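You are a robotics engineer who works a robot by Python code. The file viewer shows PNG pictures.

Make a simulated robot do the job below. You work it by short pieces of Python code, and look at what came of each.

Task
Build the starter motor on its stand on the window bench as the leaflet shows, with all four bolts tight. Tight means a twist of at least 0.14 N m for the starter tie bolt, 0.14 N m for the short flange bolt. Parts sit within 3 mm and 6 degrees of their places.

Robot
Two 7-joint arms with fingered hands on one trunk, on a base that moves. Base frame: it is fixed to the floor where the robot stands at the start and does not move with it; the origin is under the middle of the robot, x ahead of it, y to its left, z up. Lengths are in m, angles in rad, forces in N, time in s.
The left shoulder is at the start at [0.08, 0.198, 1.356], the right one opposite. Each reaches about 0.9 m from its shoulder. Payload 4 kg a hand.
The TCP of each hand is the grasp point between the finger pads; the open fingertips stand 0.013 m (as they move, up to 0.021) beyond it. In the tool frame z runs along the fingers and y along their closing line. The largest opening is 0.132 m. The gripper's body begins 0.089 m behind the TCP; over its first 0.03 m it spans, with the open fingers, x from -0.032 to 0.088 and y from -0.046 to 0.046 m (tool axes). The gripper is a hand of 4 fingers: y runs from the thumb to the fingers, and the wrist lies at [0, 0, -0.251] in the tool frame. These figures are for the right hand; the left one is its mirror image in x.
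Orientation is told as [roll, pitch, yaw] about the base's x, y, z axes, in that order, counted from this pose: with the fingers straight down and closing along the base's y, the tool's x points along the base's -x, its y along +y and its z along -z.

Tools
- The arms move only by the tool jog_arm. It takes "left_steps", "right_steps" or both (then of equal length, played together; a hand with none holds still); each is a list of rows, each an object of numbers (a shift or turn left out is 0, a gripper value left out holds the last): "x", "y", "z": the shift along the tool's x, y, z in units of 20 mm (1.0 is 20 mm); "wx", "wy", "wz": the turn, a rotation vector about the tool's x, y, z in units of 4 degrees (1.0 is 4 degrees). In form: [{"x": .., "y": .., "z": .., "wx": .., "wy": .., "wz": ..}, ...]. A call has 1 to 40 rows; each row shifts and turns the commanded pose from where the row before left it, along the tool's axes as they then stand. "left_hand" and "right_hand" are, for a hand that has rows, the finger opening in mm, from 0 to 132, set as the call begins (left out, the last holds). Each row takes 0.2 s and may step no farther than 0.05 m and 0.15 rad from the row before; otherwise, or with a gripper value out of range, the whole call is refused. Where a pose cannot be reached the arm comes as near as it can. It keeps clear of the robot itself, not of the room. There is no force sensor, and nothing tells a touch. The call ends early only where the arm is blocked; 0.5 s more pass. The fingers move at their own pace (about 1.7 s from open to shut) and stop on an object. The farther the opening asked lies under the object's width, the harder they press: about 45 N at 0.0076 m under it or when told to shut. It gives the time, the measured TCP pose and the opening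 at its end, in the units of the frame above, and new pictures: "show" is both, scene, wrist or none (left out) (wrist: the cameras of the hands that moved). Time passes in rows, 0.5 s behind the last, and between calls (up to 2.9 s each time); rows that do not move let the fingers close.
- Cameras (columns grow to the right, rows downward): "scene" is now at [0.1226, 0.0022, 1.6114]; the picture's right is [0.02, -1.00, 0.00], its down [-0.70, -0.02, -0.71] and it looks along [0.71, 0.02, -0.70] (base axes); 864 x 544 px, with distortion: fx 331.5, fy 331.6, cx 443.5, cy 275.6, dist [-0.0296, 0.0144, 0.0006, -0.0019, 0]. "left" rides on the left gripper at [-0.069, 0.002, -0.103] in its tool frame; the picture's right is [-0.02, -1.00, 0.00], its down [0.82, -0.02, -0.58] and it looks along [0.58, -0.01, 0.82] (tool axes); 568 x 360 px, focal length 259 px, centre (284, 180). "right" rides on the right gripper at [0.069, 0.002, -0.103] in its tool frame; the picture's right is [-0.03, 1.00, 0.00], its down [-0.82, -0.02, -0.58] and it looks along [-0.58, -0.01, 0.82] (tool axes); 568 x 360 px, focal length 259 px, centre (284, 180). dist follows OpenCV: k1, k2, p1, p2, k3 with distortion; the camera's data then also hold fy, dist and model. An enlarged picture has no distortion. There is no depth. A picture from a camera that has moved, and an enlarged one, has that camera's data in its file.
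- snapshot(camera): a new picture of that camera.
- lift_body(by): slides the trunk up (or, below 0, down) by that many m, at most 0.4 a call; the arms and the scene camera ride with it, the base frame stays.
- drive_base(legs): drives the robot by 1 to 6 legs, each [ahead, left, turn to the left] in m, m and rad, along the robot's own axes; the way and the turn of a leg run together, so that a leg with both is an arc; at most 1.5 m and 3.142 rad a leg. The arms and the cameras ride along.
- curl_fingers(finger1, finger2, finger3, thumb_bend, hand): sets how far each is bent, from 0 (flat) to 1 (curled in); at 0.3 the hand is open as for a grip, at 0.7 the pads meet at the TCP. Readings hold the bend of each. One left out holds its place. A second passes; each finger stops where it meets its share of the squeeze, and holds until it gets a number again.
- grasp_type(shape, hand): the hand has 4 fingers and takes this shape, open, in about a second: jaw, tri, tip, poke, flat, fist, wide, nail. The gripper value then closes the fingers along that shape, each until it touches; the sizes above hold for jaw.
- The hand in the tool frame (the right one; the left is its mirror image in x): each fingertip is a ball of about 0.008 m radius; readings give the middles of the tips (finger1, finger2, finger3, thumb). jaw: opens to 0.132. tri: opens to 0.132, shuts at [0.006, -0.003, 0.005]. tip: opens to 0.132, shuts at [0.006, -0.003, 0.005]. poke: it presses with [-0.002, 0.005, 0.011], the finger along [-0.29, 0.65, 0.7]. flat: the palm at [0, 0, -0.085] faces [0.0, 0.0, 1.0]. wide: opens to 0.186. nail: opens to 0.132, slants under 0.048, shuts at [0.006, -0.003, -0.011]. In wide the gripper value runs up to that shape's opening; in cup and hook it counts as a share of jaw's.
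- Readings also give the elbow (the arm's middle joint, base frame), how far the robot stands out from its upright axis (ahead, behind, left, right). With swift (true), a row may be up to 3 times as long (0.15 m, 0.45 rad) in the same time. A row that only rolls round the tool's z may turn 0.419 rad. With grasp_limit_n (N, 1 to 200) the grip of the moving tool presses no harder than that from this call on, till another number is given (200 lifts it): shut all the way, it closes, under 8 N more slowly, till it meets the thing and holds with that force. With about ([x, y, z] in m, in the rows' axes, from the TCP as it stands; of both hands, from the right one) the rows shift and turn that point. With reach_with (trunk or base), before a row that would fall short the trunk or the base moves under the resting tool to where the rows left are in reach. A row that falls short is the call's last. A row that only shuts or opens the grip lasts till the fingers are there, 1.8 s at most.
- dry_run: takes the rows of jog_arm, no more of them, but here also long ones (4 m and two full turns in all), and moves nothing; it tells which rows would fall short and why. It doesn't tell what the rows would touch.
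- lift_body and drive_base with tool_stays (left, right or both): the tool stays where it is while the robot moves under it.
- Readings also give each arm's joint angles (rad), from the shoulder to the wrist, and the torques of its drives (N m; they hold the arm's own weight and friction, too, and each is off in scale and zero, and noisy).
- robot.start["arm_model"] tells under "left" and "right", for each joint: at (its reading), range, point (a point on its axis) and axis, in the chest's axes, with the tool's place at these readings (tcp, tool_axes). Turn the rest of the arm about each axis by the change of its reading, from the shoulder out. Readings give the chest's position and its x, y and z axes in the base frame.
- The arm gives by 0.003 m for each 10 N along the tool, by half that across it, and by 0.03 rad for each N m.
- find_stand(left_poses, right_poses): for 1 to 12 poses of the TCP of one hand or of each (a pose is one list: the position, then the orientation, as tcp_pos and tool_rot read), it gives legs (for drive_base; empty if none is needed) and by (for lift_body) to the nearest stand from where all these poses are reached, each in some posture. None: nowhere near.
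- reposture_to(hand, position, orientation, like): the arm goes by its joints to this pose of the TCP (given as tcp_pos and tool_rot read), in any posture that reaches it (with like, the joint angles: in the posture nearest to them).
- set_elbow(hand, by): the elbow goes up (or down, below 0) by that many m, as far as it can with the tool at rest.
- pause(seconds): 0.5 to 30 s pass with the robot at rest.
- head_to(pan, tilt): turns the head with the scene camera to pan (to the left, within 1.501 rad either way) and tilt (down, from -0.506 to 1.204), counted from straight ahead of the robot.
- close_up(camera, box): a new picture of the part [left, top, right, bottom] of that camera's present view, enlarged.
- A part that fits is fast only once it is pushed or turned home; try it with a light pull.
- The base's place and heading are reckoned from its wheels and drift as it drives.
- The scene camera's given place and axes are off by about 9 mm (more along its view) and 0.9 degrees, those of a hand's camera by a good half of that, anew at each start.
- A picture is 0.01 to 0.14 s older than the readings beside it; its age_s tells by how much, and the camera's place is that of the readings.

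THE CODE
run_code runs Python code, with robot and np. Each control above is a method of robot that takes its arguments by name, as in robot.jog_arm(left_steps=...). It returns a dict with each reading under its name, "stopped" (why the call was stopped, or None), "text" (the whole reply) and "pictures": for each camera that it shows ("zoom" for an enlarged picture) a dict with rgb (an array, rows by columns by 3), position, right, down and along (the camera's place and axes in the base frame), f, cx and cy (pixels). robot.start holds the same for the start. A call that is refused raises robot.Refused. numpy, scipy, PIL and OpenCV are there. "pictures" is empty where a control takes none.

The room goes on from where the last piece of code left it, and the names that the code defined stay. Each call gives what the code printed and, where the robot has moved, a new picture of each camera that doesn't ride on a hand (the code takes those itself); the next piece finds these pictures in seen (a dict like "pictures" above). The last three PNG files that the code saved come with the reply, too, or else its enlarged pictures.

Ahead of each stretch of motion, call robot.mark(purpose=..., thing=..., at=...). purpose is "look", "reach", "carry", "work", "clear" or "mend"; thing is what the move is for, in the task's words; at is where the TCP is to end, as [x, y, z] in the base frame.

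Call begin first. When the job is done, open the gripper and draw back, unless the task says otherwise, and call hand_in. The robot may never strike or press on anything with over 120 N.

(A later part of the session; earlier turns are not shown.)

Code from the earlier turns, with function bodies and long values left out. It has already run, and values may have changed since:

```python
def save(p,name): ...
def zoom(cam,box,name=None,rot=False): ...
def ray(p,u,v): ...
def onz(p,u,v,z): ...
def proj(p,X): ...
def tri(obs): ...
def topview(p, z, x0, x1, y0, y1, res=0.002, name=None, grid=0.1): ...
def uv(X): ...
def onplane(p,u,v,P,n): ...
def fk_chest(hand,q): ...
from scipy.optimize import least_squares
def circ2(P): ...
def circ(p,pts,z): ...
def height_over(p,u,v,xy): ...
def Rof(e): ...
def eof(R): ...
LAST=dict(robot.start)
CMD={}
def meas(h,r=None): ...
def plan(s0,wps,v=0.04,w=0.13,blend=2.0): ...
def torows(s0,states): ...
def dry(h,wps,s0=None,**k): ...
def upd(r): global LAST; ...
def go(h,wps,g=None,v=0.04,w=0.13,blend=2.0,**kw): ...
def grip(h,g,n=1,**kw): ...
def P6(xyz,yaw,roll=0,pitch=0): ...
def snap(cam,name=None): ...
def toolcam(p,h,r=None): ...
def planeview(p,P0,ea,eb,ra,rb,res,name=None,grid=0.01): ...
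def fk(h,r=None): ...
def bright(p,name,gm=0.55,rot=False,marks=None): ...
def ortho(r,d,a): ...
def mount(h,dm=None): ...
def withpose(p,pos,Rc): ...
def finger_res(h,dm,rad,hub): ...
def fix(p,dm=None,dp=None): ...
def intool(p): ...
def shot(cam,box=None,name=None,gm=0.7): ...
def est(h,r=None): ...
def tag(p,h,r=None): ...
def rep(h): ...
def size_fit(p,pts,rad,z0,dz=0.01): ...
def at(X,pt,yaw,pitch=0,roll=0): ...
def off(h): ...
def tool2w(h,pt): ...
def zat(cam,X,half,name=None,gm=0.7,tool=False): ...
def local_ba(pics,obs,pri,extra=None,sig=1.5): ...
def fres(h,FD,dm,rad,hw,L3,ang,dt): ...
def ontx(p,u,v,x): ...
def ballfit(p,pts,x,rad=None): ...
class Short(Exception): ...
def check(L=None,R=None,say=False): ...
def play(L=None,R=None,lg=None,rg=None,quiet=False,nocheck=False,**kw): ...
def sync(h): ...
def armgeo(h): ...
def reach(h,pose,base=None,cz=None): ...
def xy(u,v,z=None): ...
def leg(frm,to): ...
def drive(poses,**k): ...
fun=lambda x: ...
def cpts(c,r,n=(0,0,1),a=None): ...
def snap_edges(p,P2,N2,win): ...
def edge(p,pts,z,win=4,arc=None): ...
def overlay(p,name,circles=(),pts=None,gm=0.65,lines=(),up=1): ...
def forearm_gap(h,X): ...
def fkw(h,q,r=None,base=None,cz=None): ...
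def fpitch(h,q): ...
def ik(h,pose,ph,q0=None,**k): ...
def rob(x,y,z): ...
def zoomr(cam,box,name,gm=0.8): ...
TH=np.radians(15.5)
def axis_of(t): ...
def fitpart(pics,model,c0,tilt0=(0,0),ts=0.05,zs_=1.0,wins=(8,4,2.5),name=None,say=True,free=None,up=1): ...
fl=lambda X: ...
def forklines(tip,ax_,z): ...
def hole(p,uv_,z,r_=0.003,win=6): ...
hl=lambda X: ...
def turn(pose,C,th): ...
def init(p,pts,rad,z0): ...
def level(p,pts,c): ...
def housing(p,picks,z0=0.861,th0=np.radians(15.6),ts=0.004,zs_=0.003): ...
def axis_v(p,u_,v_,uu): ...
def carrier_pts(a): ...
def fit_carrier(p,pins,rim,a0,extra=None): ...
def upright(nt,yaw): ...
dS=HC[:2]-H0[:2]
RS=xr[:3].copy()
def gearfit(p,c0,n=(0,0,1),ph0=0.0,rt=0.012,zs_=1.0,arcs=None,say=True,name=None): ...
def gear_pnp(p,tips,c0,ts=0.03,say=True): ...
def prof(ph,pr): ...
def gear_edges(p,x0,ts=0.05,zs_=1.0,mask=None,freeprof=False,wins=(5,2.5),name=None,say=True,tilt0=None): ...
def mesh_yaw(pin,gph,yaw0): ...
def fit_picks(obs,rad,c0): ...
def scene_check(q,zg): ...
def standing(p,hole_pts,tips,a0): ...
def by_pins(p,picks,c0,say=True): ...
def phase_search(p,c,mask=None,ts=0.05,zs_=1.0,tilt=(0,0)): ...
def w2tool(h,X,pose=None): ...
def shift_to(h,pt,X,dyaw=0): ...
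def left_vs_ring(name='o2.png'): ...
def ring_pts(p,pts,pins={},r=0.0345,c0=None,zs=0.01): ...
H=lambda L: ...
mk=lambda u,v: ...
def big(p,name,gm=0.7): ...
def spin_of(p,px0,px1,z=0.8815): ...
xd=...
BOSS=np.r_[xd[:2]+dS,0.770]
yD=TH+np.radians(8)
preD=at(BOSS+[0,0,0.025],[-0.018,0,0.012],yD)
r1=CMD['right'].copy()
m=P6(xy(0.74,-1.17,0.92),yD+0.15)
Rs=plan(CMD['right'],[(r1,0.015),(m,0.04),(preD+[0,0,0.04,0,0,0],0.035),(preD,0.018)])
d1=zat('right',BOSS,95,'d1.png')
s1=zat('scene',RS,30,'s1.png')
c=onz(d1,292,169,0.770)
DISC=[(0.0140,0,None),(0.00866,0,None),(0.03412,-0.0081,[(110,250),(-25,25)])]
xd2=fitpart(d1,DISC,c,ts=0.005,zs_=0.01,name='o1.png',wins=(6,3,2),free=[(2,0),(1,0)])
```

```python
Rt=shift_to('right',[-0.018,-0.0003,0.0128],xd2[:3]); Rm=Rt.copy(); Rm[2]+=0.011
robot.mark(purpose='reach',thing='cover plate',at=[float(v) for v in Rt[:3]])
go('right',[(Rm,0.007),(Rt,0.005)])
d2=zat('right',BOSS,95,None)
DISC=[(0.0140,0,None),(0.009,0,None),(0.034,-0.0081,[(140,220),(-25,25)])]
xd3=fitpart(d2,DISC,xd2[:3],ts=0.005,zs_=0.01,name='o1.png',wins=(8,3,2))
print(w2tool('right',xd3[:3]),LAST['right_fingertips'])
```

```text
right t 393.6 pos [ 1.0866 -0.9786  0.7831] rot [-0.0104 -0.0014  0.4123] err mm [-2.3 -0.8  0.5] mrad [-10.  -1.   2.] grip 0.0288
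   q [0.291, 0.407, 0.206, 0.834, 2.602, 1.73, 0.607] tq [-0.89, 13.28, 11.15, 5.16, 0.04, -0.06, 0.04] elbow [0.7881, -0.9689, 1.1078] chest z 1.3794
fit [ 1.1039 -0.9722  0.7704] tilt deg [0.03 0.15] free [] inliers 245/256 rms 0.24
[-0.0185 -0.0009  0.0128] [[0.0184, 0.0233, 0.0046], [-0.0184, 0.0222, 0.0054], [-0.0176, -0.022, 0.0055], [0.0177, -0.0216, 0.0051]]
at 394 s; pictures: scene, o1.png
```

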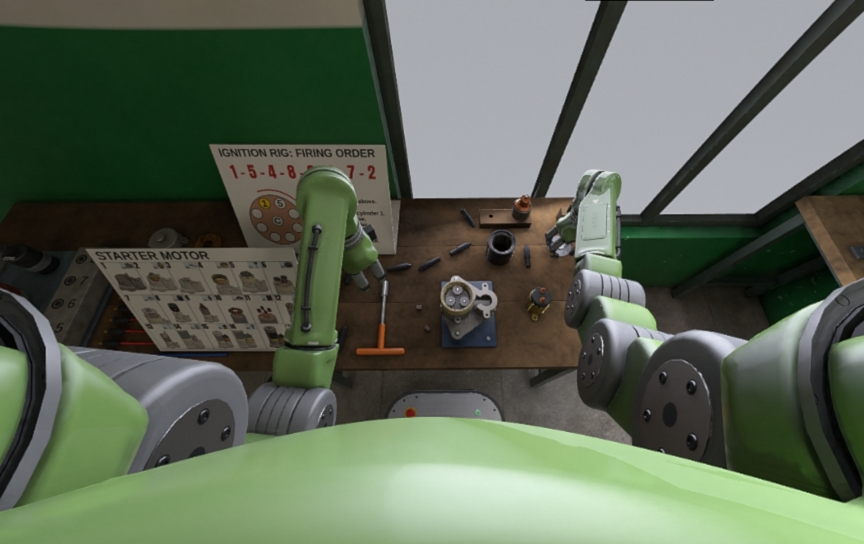

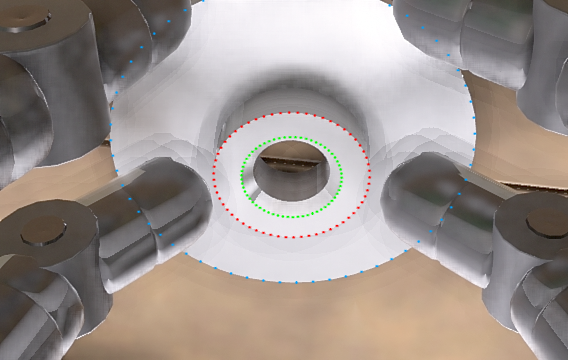

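```python
robot.mark(purpose='reach',thing='cover plate',at=[float(v) for v in CMD['right'][:3]])
grip('right',0,n=5,grasp_limit_n=6)
print(LAST['right_fingertips'])
Rt=CMD['right'].copy(); Rt[2]+=0.022
robot.mark(purpose='carry',thing='cover plate',at=[float(v) for v in Rt[:3]])
go('right',[Rt],v=0.005)
print(LAST['right_fingertips'])
d3=zat('right',[-0.018,0,0.015],95,'d3.png',tool=True)
```

```text
right t 395.8 pos [ 1.0872 -0.9786  0.7843] rot [-0.0109 -0.0041  0.4126] err mm [-1.7 -0.7  1.7] mrad [-11.  -4.   2.] grip 0.0033
   q [0.29, 0.405, 0.208, 0.838, 2.602, 1.731, 0.607] tq [-1.5, 12.28, 10.12, 4.22, 0.23, 0.16, 0.04] elbow [0.7881, -0.9689, 1.1078] chest z 1.3794
[[0.018, 0.0067, 0.0046], [-0.0184, 0.0147, 0.0048], [-0.0173, -0.0144, 0.0048], [0.0175, -0.0052, 0.0049]]
right t 397.5 pos [ 1.0856 -0.9783  0.804 ] rot [-0.009  -0.001   0.4119] err mm [-3.3 -0.4 -0.6] mrad [-9. -1.  2.] grip 0.0033
   q [0.29, 0.361, 0.267, 0.892, 2.557, 1.831, 0.562] tq [-1.17, 14.63, 11.44, 5.29, 0.02, 0.03, 0.03] elbow [0.7798, -0.9689, 1.1083] chest z 1.3794
[[0.018, 0.0067, 0.0046], [-0.0184, 0.0147, 0.0048], [-0.0188, -0.0147, 0.0059], [0.0175, -0.0052, 0.0049]]
at 398 s; pictures: scene, d3.png
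```

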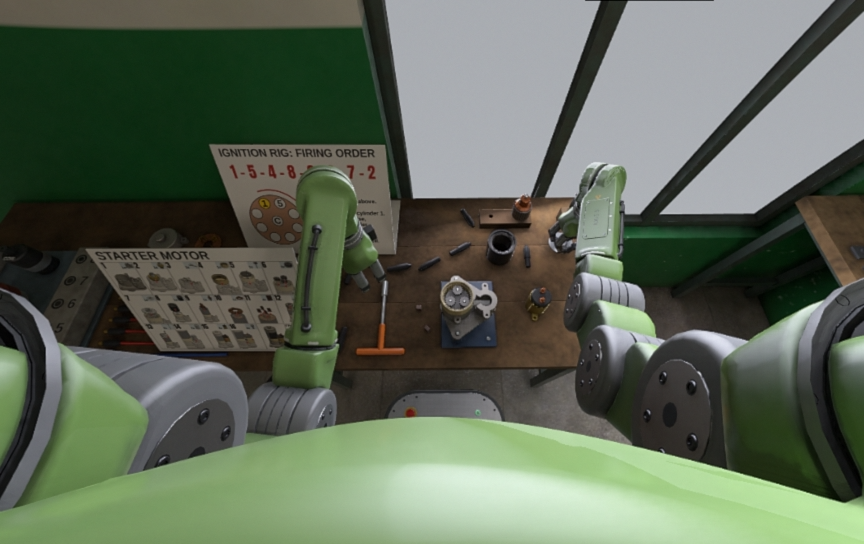

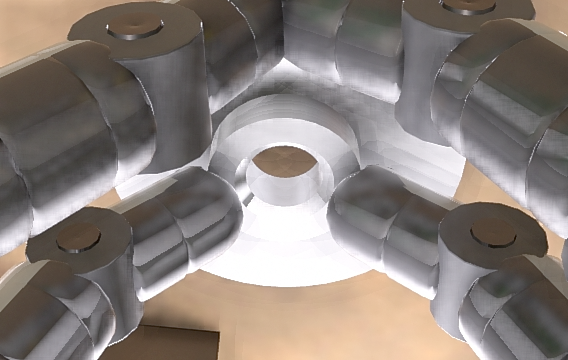

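```python
c=tool2w('right',[-0.0185,0,0.0145])
DISC=[(0.0140,0,[(-60,60),(150,210)]),(0.009,0,[(-90,90)]),(0.034,-0.0081,[(150,210),(85,100),(-102,-88)]),(0.0140,-0.0081,[(-50,50)]),(0.007,-0.002,[(130,230)])]
xd4=fitpart(d3,DISC[:4],c,ts=0.1,zs_=0.01,name='o1.png',wins=(8,3,2),up=2)
Dtool=w2tool('right',xd4[:3]); Dn=Rof(est('right')[3:]).T@axis_of(xd4[3:5]); print(Dtool,Dn)
```

```text
fit [ 1.1021 -0.9713  0.7899] tilt deg [0.3  0.86] free [] inliers 163/170 rms 0.23
[-0.0179 -0.0001  0.0142] [-0.0126 -0.0199 -0.9997]
at 398 s; pictures: o1.png
```

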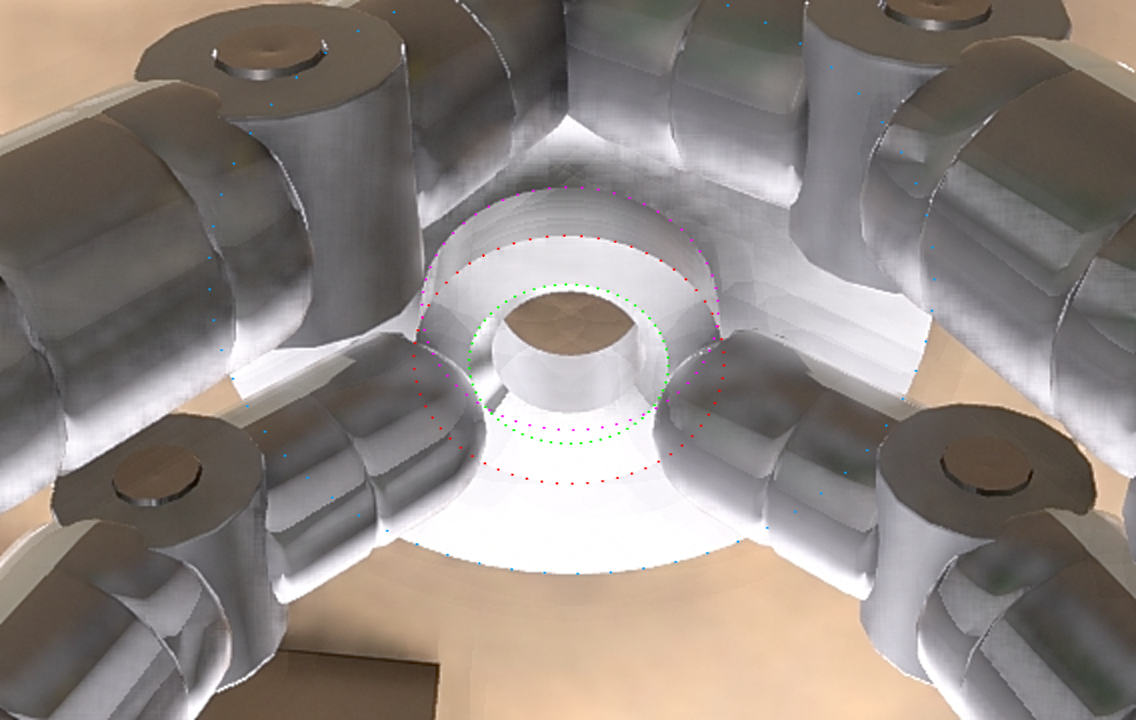

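```python
RC=np.array([0.8283,-0.7325,0.8905])
yD2=TH+np.radians(15)
ro,pi_=upright(Dn,yD2); print(ro,pi_)
hovD=at(np.r_[RC[:2],RC[2]+0.010+0.010],Dtool,yD2,pi_,ro); hovD-=np.r_[-0.002,0.0005,-0.003,-0.006,0.001,0]
r1=CMD['right'].copy(); r1[2]=0.86; r1[:2]=xy(0.775,-1.22)
m=P6(xy(0.68,-1.07,0.94),yD2,hovD[3],hovD[4])
robot.mark(purpose='carry',thing='cover plate',at=[float(v) for v in hovD[:3]])
go('right',[(r1,0.018),(m,0.03),(hovD+[0,0,0.012,0,0,0],0.03),(hovD,0.006)])
print(tool2w('right',Dtool), np.degrees(Rof(est('right')[3:])@Dn))
d4=zat('right',[-0.018,0,0.025],110,None,tool=True); big(d4,'d4.png')
s1=zat('scene',RS,30,'s1.png')
```

```text
-0.019923990334725916 -0.012623657113237092
right t 402.2 pos [ 0.8119 -0.7408  0.9242] rot [-0.0212 -0.0139  0.5286] err mm [-2.6  1.1 -3.2] mrad [-7. -0. -4.] grip 0.0033
   q [-0.548, -0.424, 0.756, 1.679, 1.993, 2.669, 0.726] tq [-0.63, 5.06, 9.98, 5.37, 0.02, 0.02, 0.01] elbow [0.6029, -0.9538, 1.0816] chest z 1.3782
[ 0.8277 -0.732   0.9103] [-0.1012  0.0252 57.2957]
at 402 s; pictures: scene, d4.png, s1.png
```

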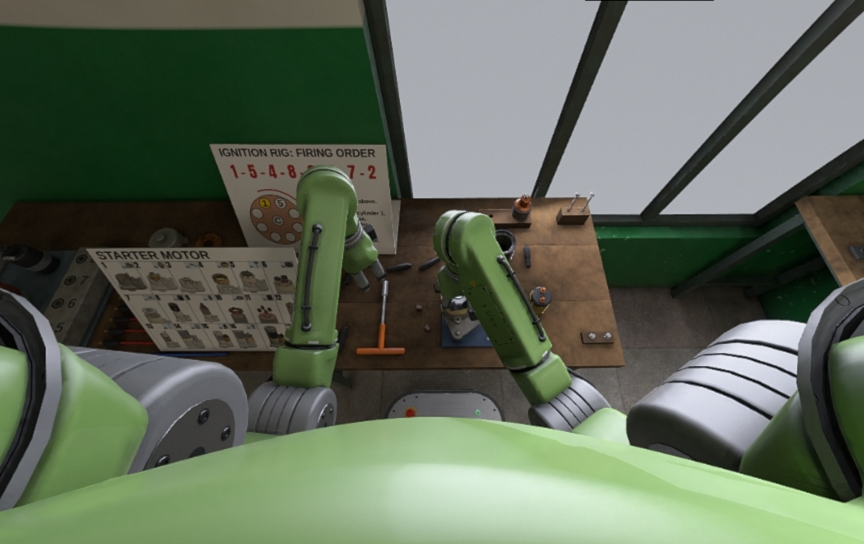

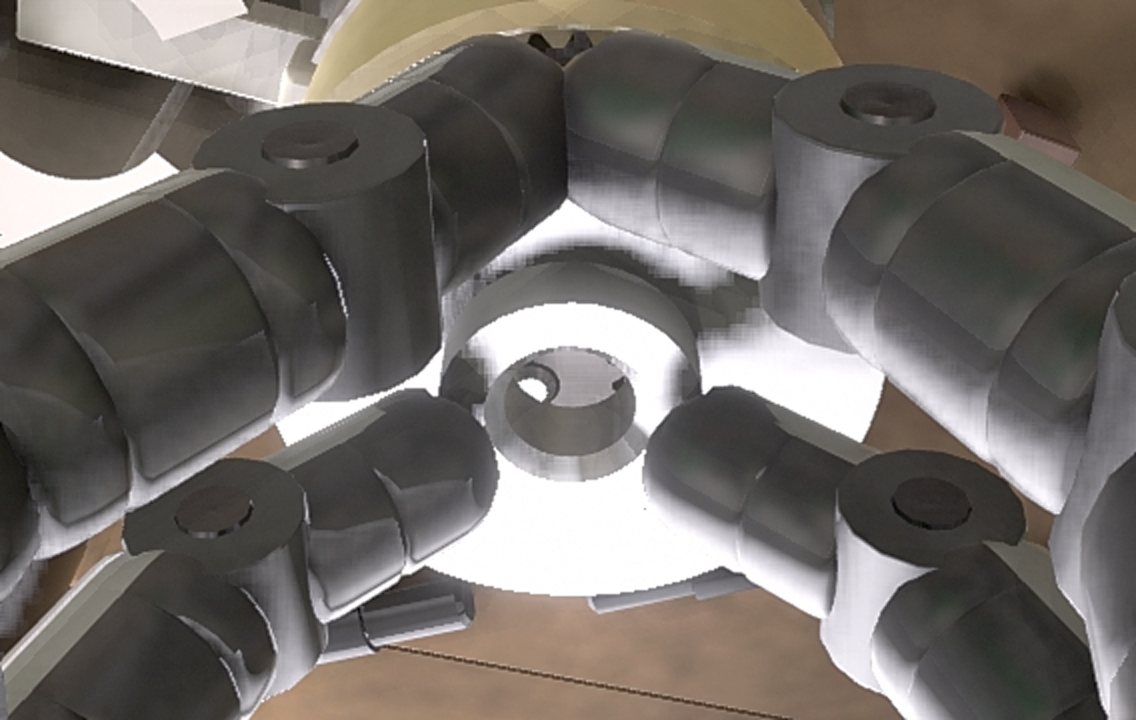

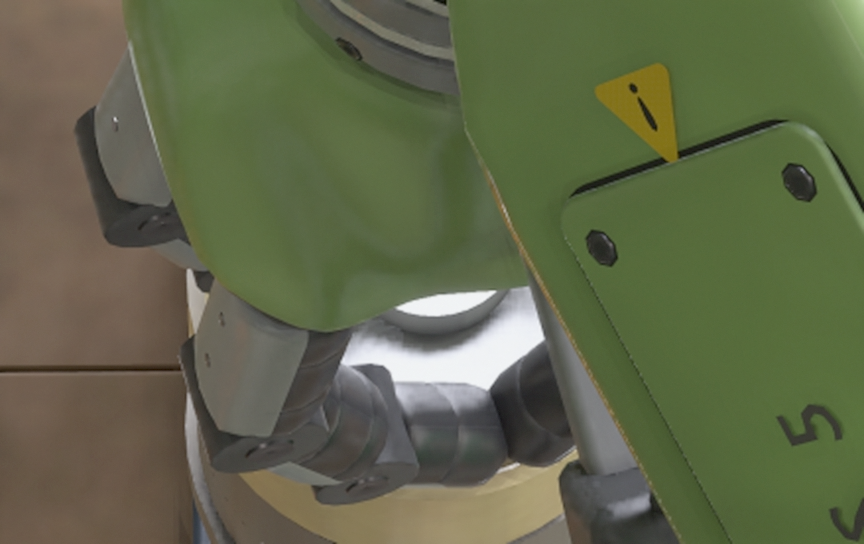

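```python
d5=shot('right',[204,50,364,151.4],None)
xr=fitpart(d5,[(0.0353,0,[(-22,22)]),(0.038,0,[(-50,50)]),(0.038,-0.03,[(-50,50)])],RC,ts=0.002,zs_=0.0005,name='o1.png',wins=(6,3,2),up=2)
d6=zat('right',[0.8468,-0.7288,0.8815],20,'d6.png')
print(onz(d4,*H([(530,388)])[0],0.881))
```

```text
fit [ 0.828  -0.7311  0.8904] tilt deg [ 0.03 -0.02] free [] inliers 72/77 rms 0.30
[ 0.8456 -0.7281  0.881 ]
at 402 s; pictures: o1.png, d6.png
```

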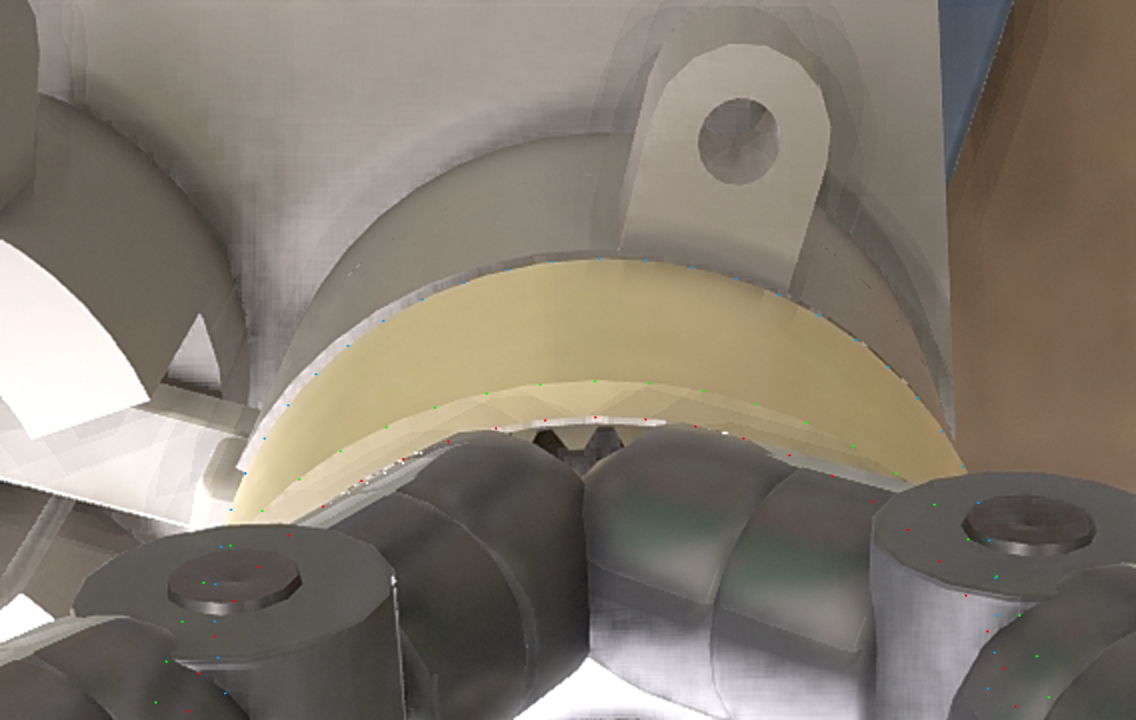

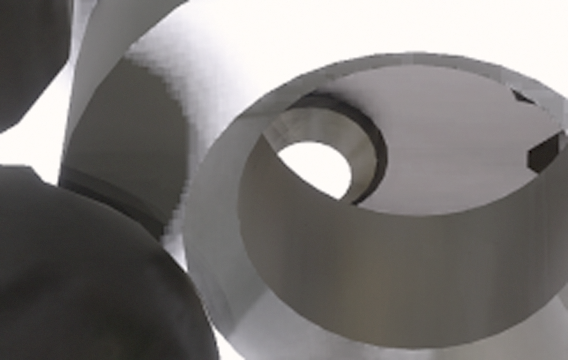

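```python
Rt=shift_to('right',Dtool,[0.8279,-0.7308,0.8905+0.010+0.002])
robot.mark(purpose='carry',thing='cover plate',at=[float(v) for v in Rt[:3]])
go('right',[Rt],v=0.003)
g=tool2w('right',Dtool)
d5=shot('right',[204,50,364,151.4],None)
xr=fitpart(d5,[(0.038,0,[(-20,20)]),(0.038,-0.03,[(-45,45)])],xr[:3],ts=0.002,zs_=0.0005,name='o1.png',wins=(8,3,2),up=2)
print(g,(g-xr[:3])*1000)
```

```text
right t 403.4 pos [ 0.812  -0.7394  0.9172] rot [-0.0205 -0.0135  0.5296] err mm [-2.7  1.4 -2.4] mrad [-7.  0. -3.] grip 0.0033
   q [-0.55, -0.403, 0.712, 1.688, 2.025, 2.632, 0.759] tq [-0.73, 5.2, 9.55, 5.39, 0.05, -0.06, 0.06] elbow [0.6077, -0.9518, 1.0764] chest z 1.3782
fit [ 0.8279 -0.7306  0.8904] tilt deg [ 0.01 -0.  ] free [] inliers 44/44 rms 0.29
[ 0.8278 -0.7305  0.9033] [-0.1431  0.1025 12.8404]
at 403 s; pictures: scene, o1.png
```

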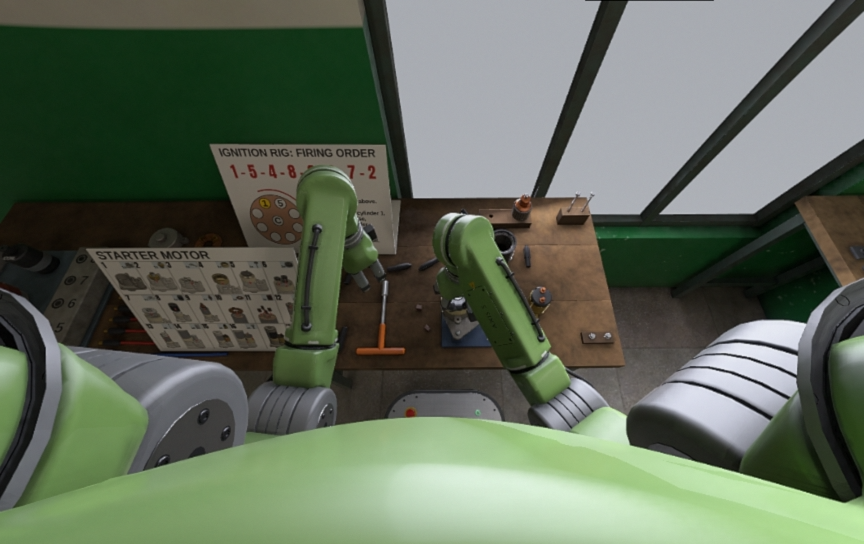

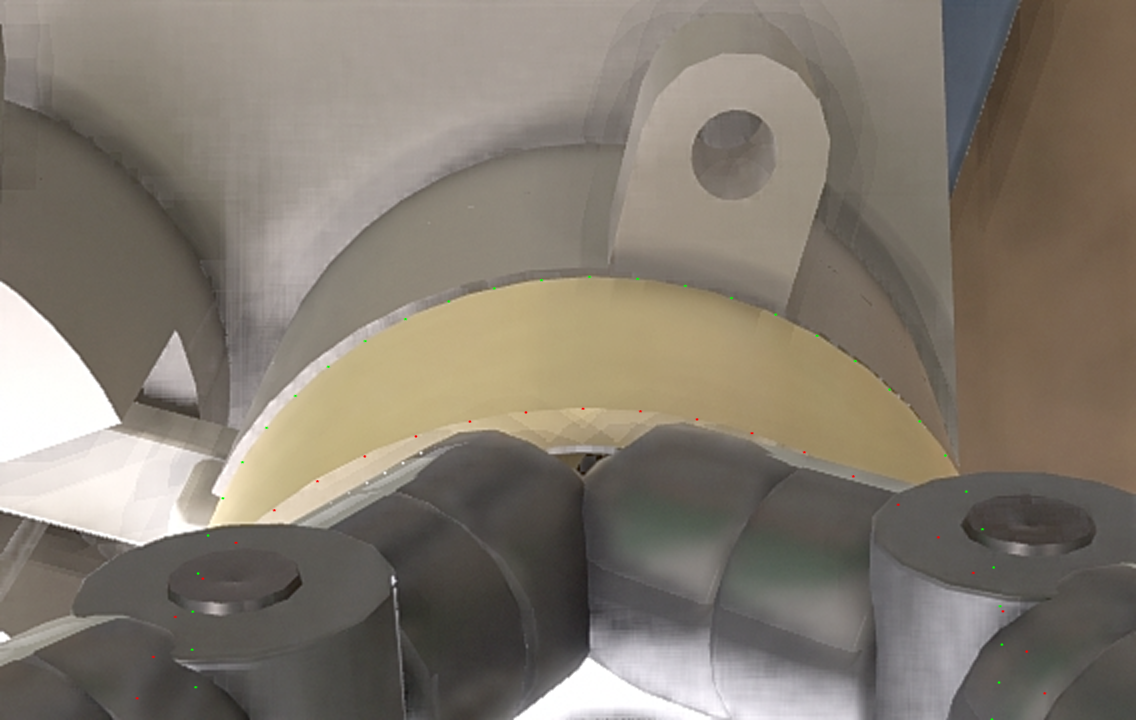

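```python
Rt=CMD['right'].copy(); Rt[2]-=0.0085
robot.mark(purpose='carry',thing='cover plate',at=[float(v) for v in Rt[:3]])
go('right',[Rt],v=0.002)
g=tool2w('right',Dtool); print(g, LAST['right_fingertips'])
d3=zat('right',[-0.018,0,0.015],95,None,tool=True)
xd5=fitpart(d3,DISC[:4],g,ts=0.1,zs_=0.01,name='o1.png',wins=(8,3,2),up=2); print(w2tool('right',xd5[:3]))
```

```text
right t 405.3 pos [ 0.8118 -0.7401  0.9074] rot [-0.0214 -0.0142  0.5279] err mm [-2.9  0.6 -3.7] mrad [-7. -1. -4.] grip 0.0033
   q [-0.548, -0.386, 0.665, 1.698, 2.061, 2.59, 0.796] tq [-0.8, 4.71, 9.58, 5.57, -0.01, -0.03, 0.08] elbow [0.6032, -0.9526, 1.0723] chest z 1.3782
[ 0.8276 -0.7313  0.8936] [[0.018, 0.0067, 0.0046], [-0.0184, 0.0147, 0.0048], [-0.0188, -0.0147, 0.0059], [0.0175, -0.0052, 0.0049]]
fit [ 0.8275 -0.7312  0.8936] tilt deg [-0.35  0.16] free [] inliers 140/147 rms 0.32
[-0.0179  0.0001  0.0141]
at 405 s; pictures: scene, o1.png
```

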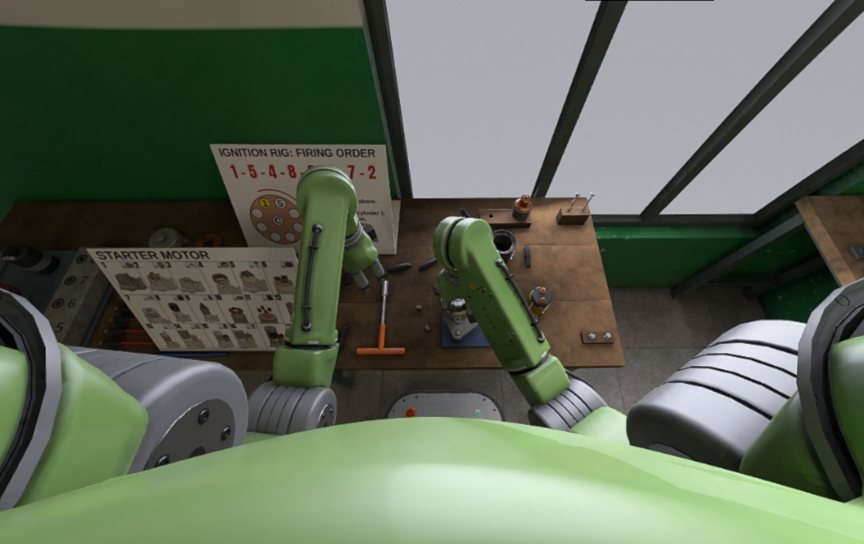

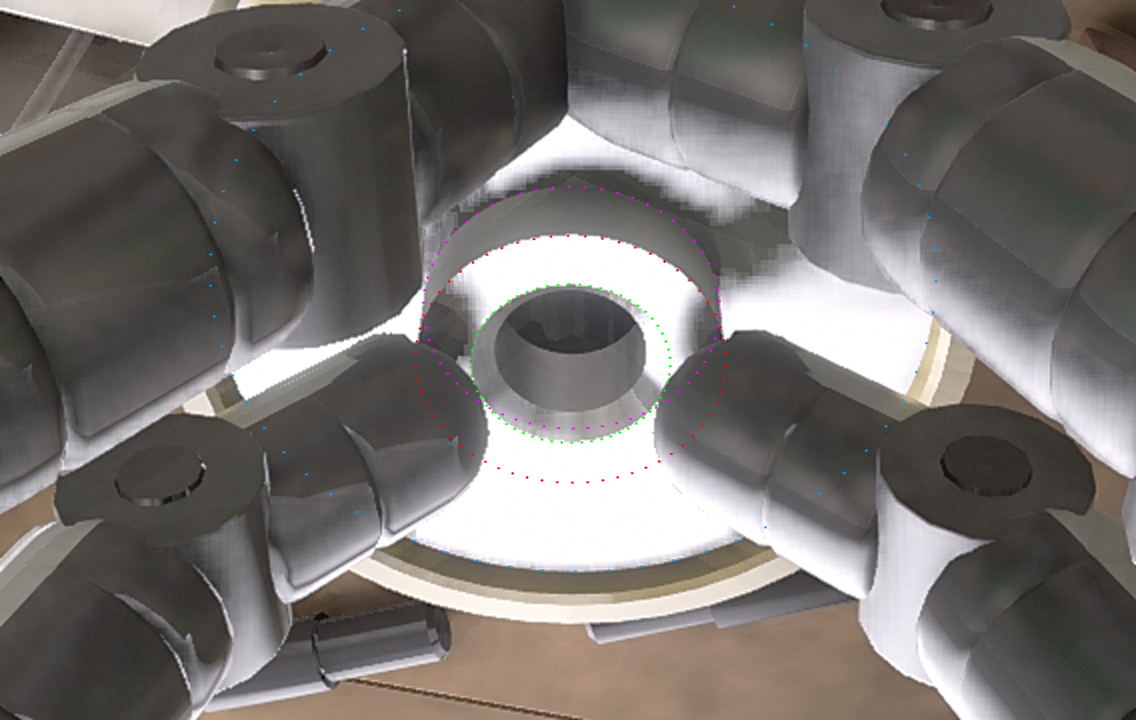

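```python
robot.mark(purpose='clear',thing='cover plate',at=[float(v) for v in CMD['right'][:3]+[0,0,0.03]])
grip('right',26,n=2,quiet=True)
YK=xy(0.783,-1.061,0.835)
yY=TH+np.radians(5)
preY=P6(YK+[0,0,0.045],yY)
r1=CMD['right'].copy(); r1[2]=0.935
robot.mark(purpose='reach',thing='yoke',at=[float(v) for v in preY[:3]])
go('right',[(r1,0.014),(P6(xy(0.74,-1.03,0.93),yY),0.035),(preY,0.025)],g=90)
y1=zat('right',YK,130,None); big(y1,'y1.png',0.5)
s1=zat('scene',RS,30,'s1.png')
```

```text
right t 409.2 pos [ 1.0354 -0.8124  0.8785] rot [-0.0019 -0.0011  0.3601] err mm [-2.6  0.8 -1.5] mrad [-2. -1.  2.] grip 0.089
   q [-0.065, 0.216, 0.393, 1.183, 2.334, 2.246, 0.738] tq [-1.19, 12.24, 11.24, 5.18, 0.13, -0.05, 0.11] elbow [0.7446, -0.9136, 1.0993] chest z 1.3794
at 409 s; pictures: scene, y1.png, s1.png
```

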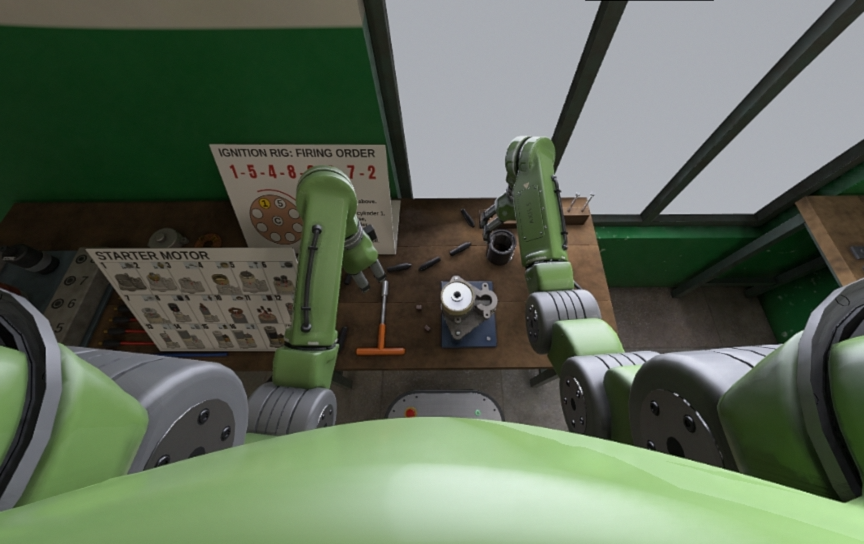

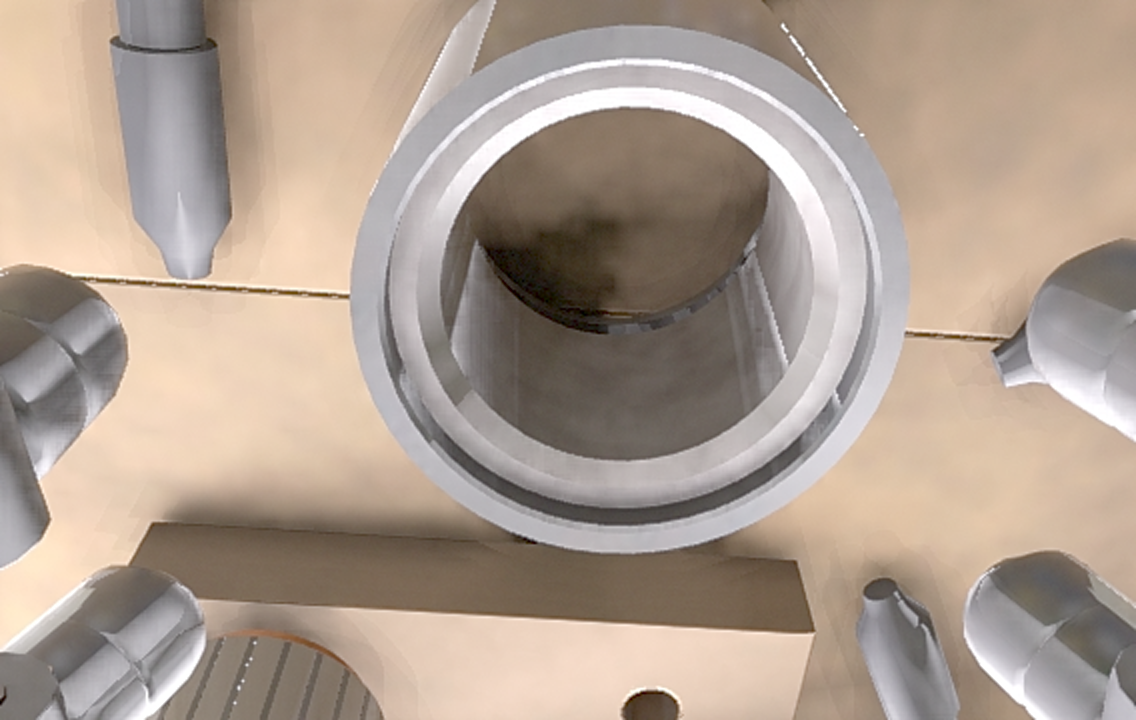

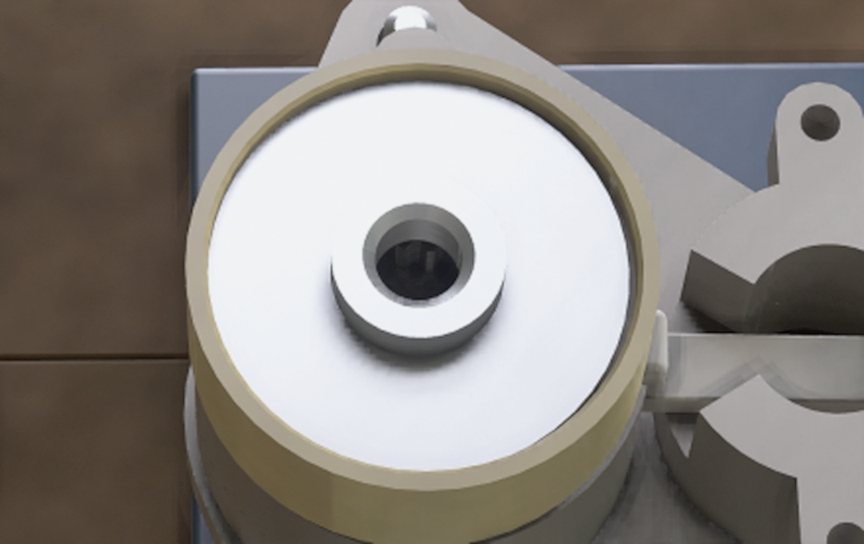

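```python
xs=fitpart(s1,[(0.038,0,None),(0.014,0.002,None),(0.009,0.002,None)],RS,ts=0.01,zs_=0.0002,free=[(1,1),(2,1)],wins=(8,3,2))
RSnow=xs[:3].copy()
c=onz(y1,315,147,0.835)
xy1=fitpart(y1,[(0.038,0,None)],c,ts=0.002,zs_=0.1,name='o1.png',wins=(12,5,2.5),up=2)
s2=zat('scene',YK,30,None)
xy2=fitpart(s2,[(0.038,0,None)],xy1[:3]-np.r_[dS,0],ts=0.002,zs_=0.1,name='o2.png',wins=(20,8,2.5))
```

```text
fit [ 0.8262 -0.7295  0.89  ] tilt deg [-1.02 -0.03] free [3.84 4.06] inliers 186/246 rms 0.52
fit [ 1.0262 -0.8077  0.832 ] tilt deg [ 0. -0.] free [] inliers 39/67 rms 0.58
fit [ 1.0334 -0.8063  0.8186] tilt deg [ 0.   -0.01] free [] inliers 39/75 rms 0.52
at 409 s; pictures: o1.png, o2.png
```

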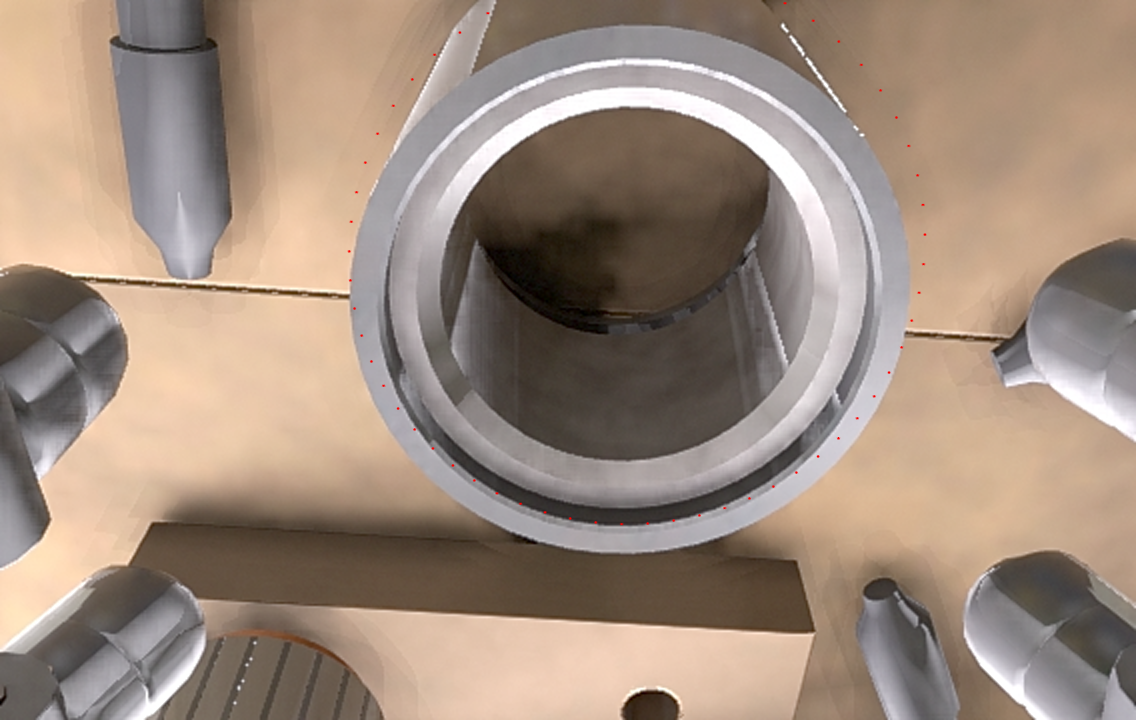

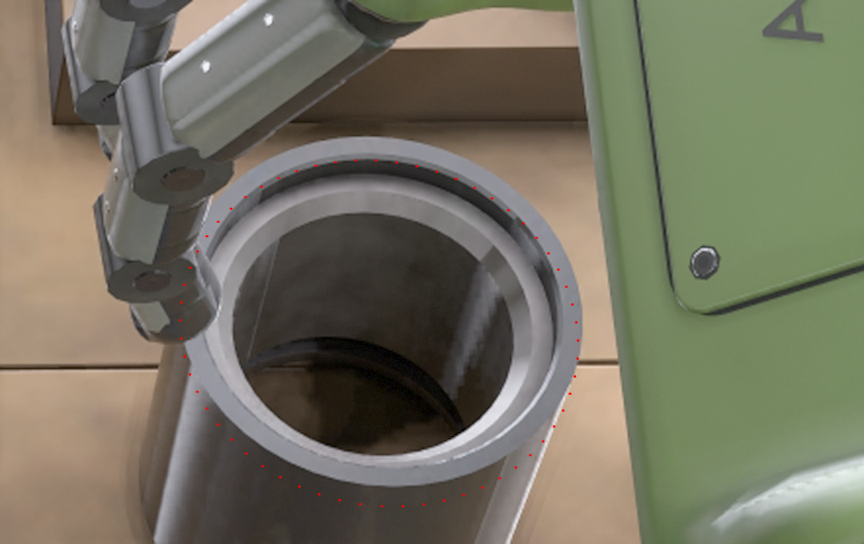

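```python
def circ_pts(p,pts,r,z0,zs=1.0,say=True):
    P=np.array([onz(p,u,v,z0) for u,v in pts]); c0=P.mean(0)
    f=lambda c:np.r_[[(np.linalg.norm(onz(p,u,v,c[2])[:2]-c[:2])-r)*1000 for u,v in pts],(c[2]-z0)/zs*0.2]
    s=least_squares(f,c0,x_scale=0.001)
    if say: print('circle',s.x,np.round(s.fun[:-1],2))
    return s.x
c=circ_pts(y1,H([(352,295),(909,275),(640,25),(625,553),(440,100),(850,130),(420,465),(830,465)]),0.038,0.83)
xy1=fitpart(y1,[(0.038,0,None),(0.0335,0,None)],c,ts=0.002,zs_=0.1,name='o1.png',wins=(4,2.5),up=2,free=[(1,0)])
c=circ_pts(s2,[(582,320),(370,137),(400,485),(520,195),(225,420),(540,430),(260,165)],0.038,0.83)
xy2=fitpart(s2,[(0.038,0,None)],c,ts=0.002,zs_=0.1,name='o2.png',wins=(6,2.5))
print(w2tool('right',xy1[:3]))
```

```text
circle [ 1.0325 -0.8062  0.8302] [-0.07  0.22  0.19  0.25  0.2  -0.46 -0.27 -0.06]
fit [ 1.0321 -0.8064  0.8311] tilt deg [0.01 0.  ] free [33.41] inliers 198/230 rms 0.40
circle [ 1.029  -0.8049  0.833 ] [ 0.13 -0.02 -0.64  0.09  0.55  0.15 -0.27]
fit [ 1.0302 -0.805   0.8316] tilt deg [-0.03  0.01] free [] inliers 103/113 rms 0.34
[0.0011 0.0069 0.0473]
at 409 s; pictures: o1.png, o2.png
```

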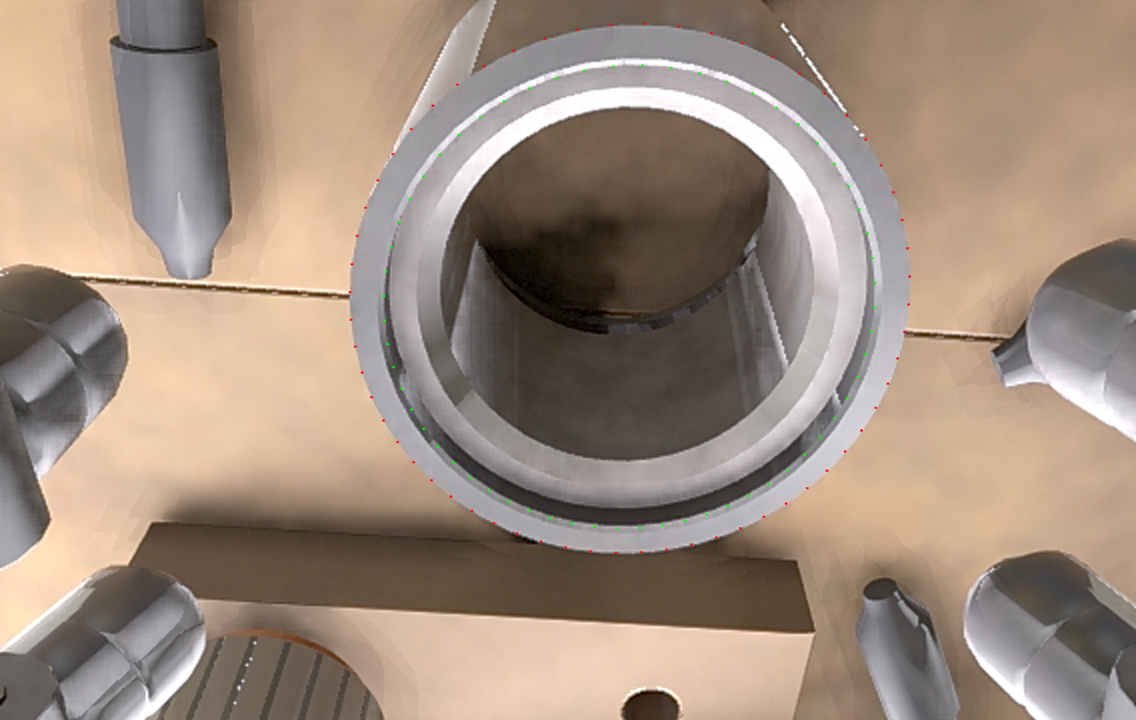

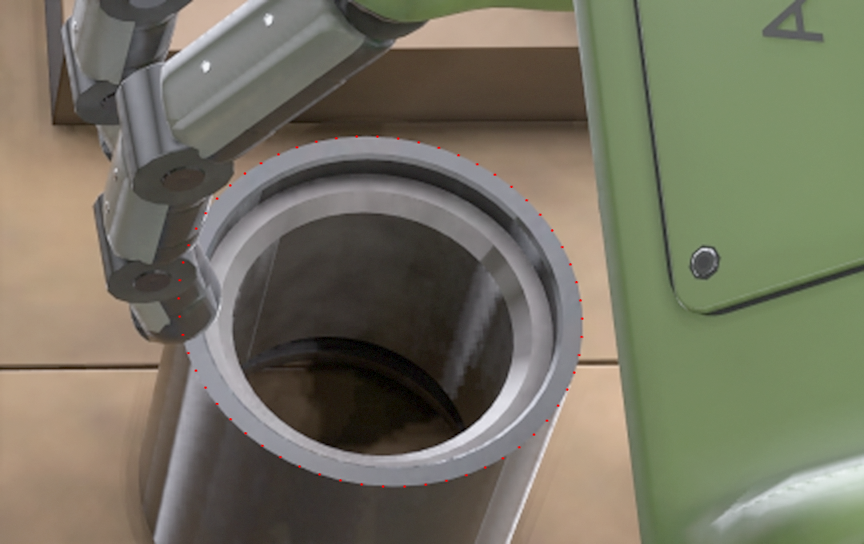

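```python
YT=xy1[:3].copy()
Rt=shift_to('right',[0,0,-0.015],YT); Rm=Rt.copy(); Rm[2]+=0.038
robot.mark(purpose='reach',thing='yoke',at=[float(v) for v in Rt[:3]])
go('right',[(Rm,0.01),(Rt,0.012)],g=84)
print(w2tool('right',YT))
grip('right',0,n=3,grasp_limit_n=35)
print(LAST['right_fingertips'])
y2=shot('right',None,'y2.png',0.55)
```

```text
right t 411.1 pos [ 1.032  -0.8066  0.8171] rot [-0.0029 -0.0023  0.3592] err mm [-2.7  0.6 -0.5] mrad [-3. -2.  1.] grip 0.0837
   q [-0.079, 0.269, 0.246, 1.108, 2.487, 1.981, 0.908] tq [-1.14, 11.78, 10.51, 5.7, 0.1, -0.01, 0.08] elbow [0.7431, -0.9138, 1.0904] chest z 1.3794
[-0.0002  0.0001 -0.014 ]
right t 413.1 pos [ 1.0312 -0.8074  0.8156] rot [-0.0014 -0.0027  0.3608] err mm [-3.5 -0.2 -2.1] mrad [-1. -3.  3.] grip 0.059
   q [-0.077, 0.267, 0.244, 1.108, 2.491, 1.977, 0.906] tq [-0.76, 13.22, 10.58, 5.18, 0.12, 0.04, 0.15] elbow [0.7406, -0.9104, 1.089] chest z 1.3794
[[0.0179, 0.0374, 0.005], [-0.018, 0.038, 0.005], [-0.0184, -0.0381, 0.0051], [0.0191, -0.0372, 0.0045]]
at 413 s; pictures: scene, y2.png
```

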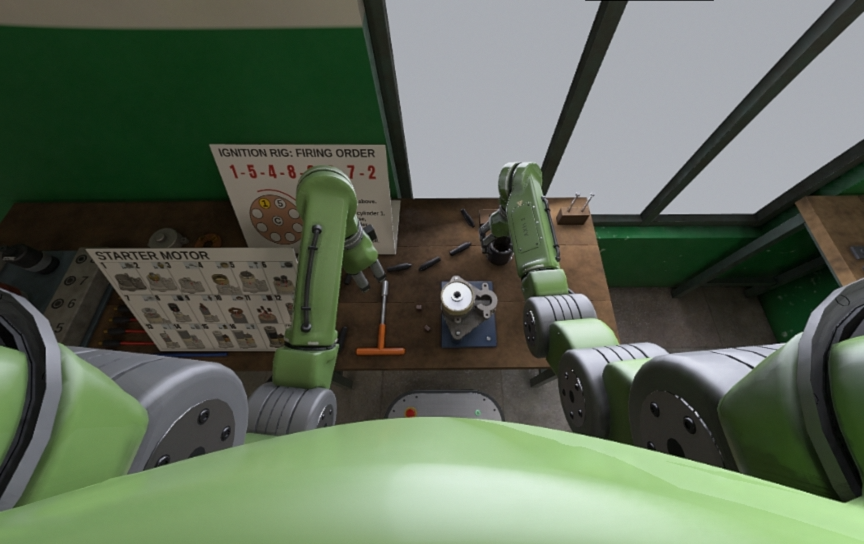

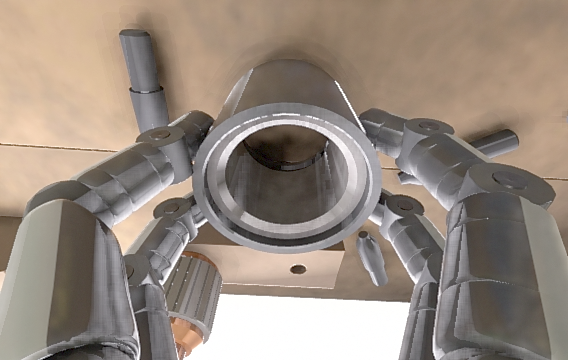

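```python
Ytool=np.array([0.0003,0.0,-0.0150])
yY2=TH+np.radians(15)
hovY=at([0.8280,-0.7310,0.8905+0.071+0.015],Ytool,yY2); hovY-=np.r_[-0.0027,0.001,-0.004,-0.006,0,0]
r1=CMD['right'].copy(); r1[2]+=0.03
r2=P6(xy(0.765,-1.05,0.93),yY+0.03)
m=P6(xy(0.68,-0.985,0.985),yY2-0.05,hovY[3])
robot.mark(purpose='carry',thing='yoke',at=[float(v) for v in hovY[:3]])
go('right',[(r1,0.012),(r2,0.03),(m,0.03),(hovY+[0,0,0.012,0,0,0],0.028),(hovY,0.006)])
print(LAST['right_fingertips'])
y3=shot('right',[160,30,408,187.2],None); big(y3,'y3.png',0.55)
y4=zat('right',Ytool,125,None,tool=True)
xy3=fitpart(y4,[(0.038,0,None),(0.0334,0,None)],tool2w('right',Ytool),ts=0.05,zs_=0.1,name='o1.png',wins=(8,4,2.5),up=1)
print(w2tool('right',xy3[:3]))
```

```text
right t 417.0 pos [ 0.8291 -0.7312  0.9655] rot [ 0.0016 -0.001   0.5292] err mm [-1.9  0.7 -0. ] mrad [-4. -1. -3.] grip 0.0583
   q [-0.511, -0.456, 1.011, 1.506, 1.855, 2.852, 0.536] tq [-0.53, 7.82, 13.79, 6.72, 0.05, 0.11, -0.04] elbow [0.6224, -0.9331, 1.1071] chest z 1.3794
[[0.0179, 0.0374, 0.005], [-0.018, 0.038, 0.005], [-0.0178, -0.0371, 0.0052], [0.0191, -0.0372, 0.0045]]
fit [ 0.8299 -0.7309  0.9798] tilt deg [ 1.1  -0.36] free [] inliers 120/194 rms 0.48
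[-0.0008 -0.0002 -0.0143]
at 417 s; pictures: scene, y3.png, o1.png
```

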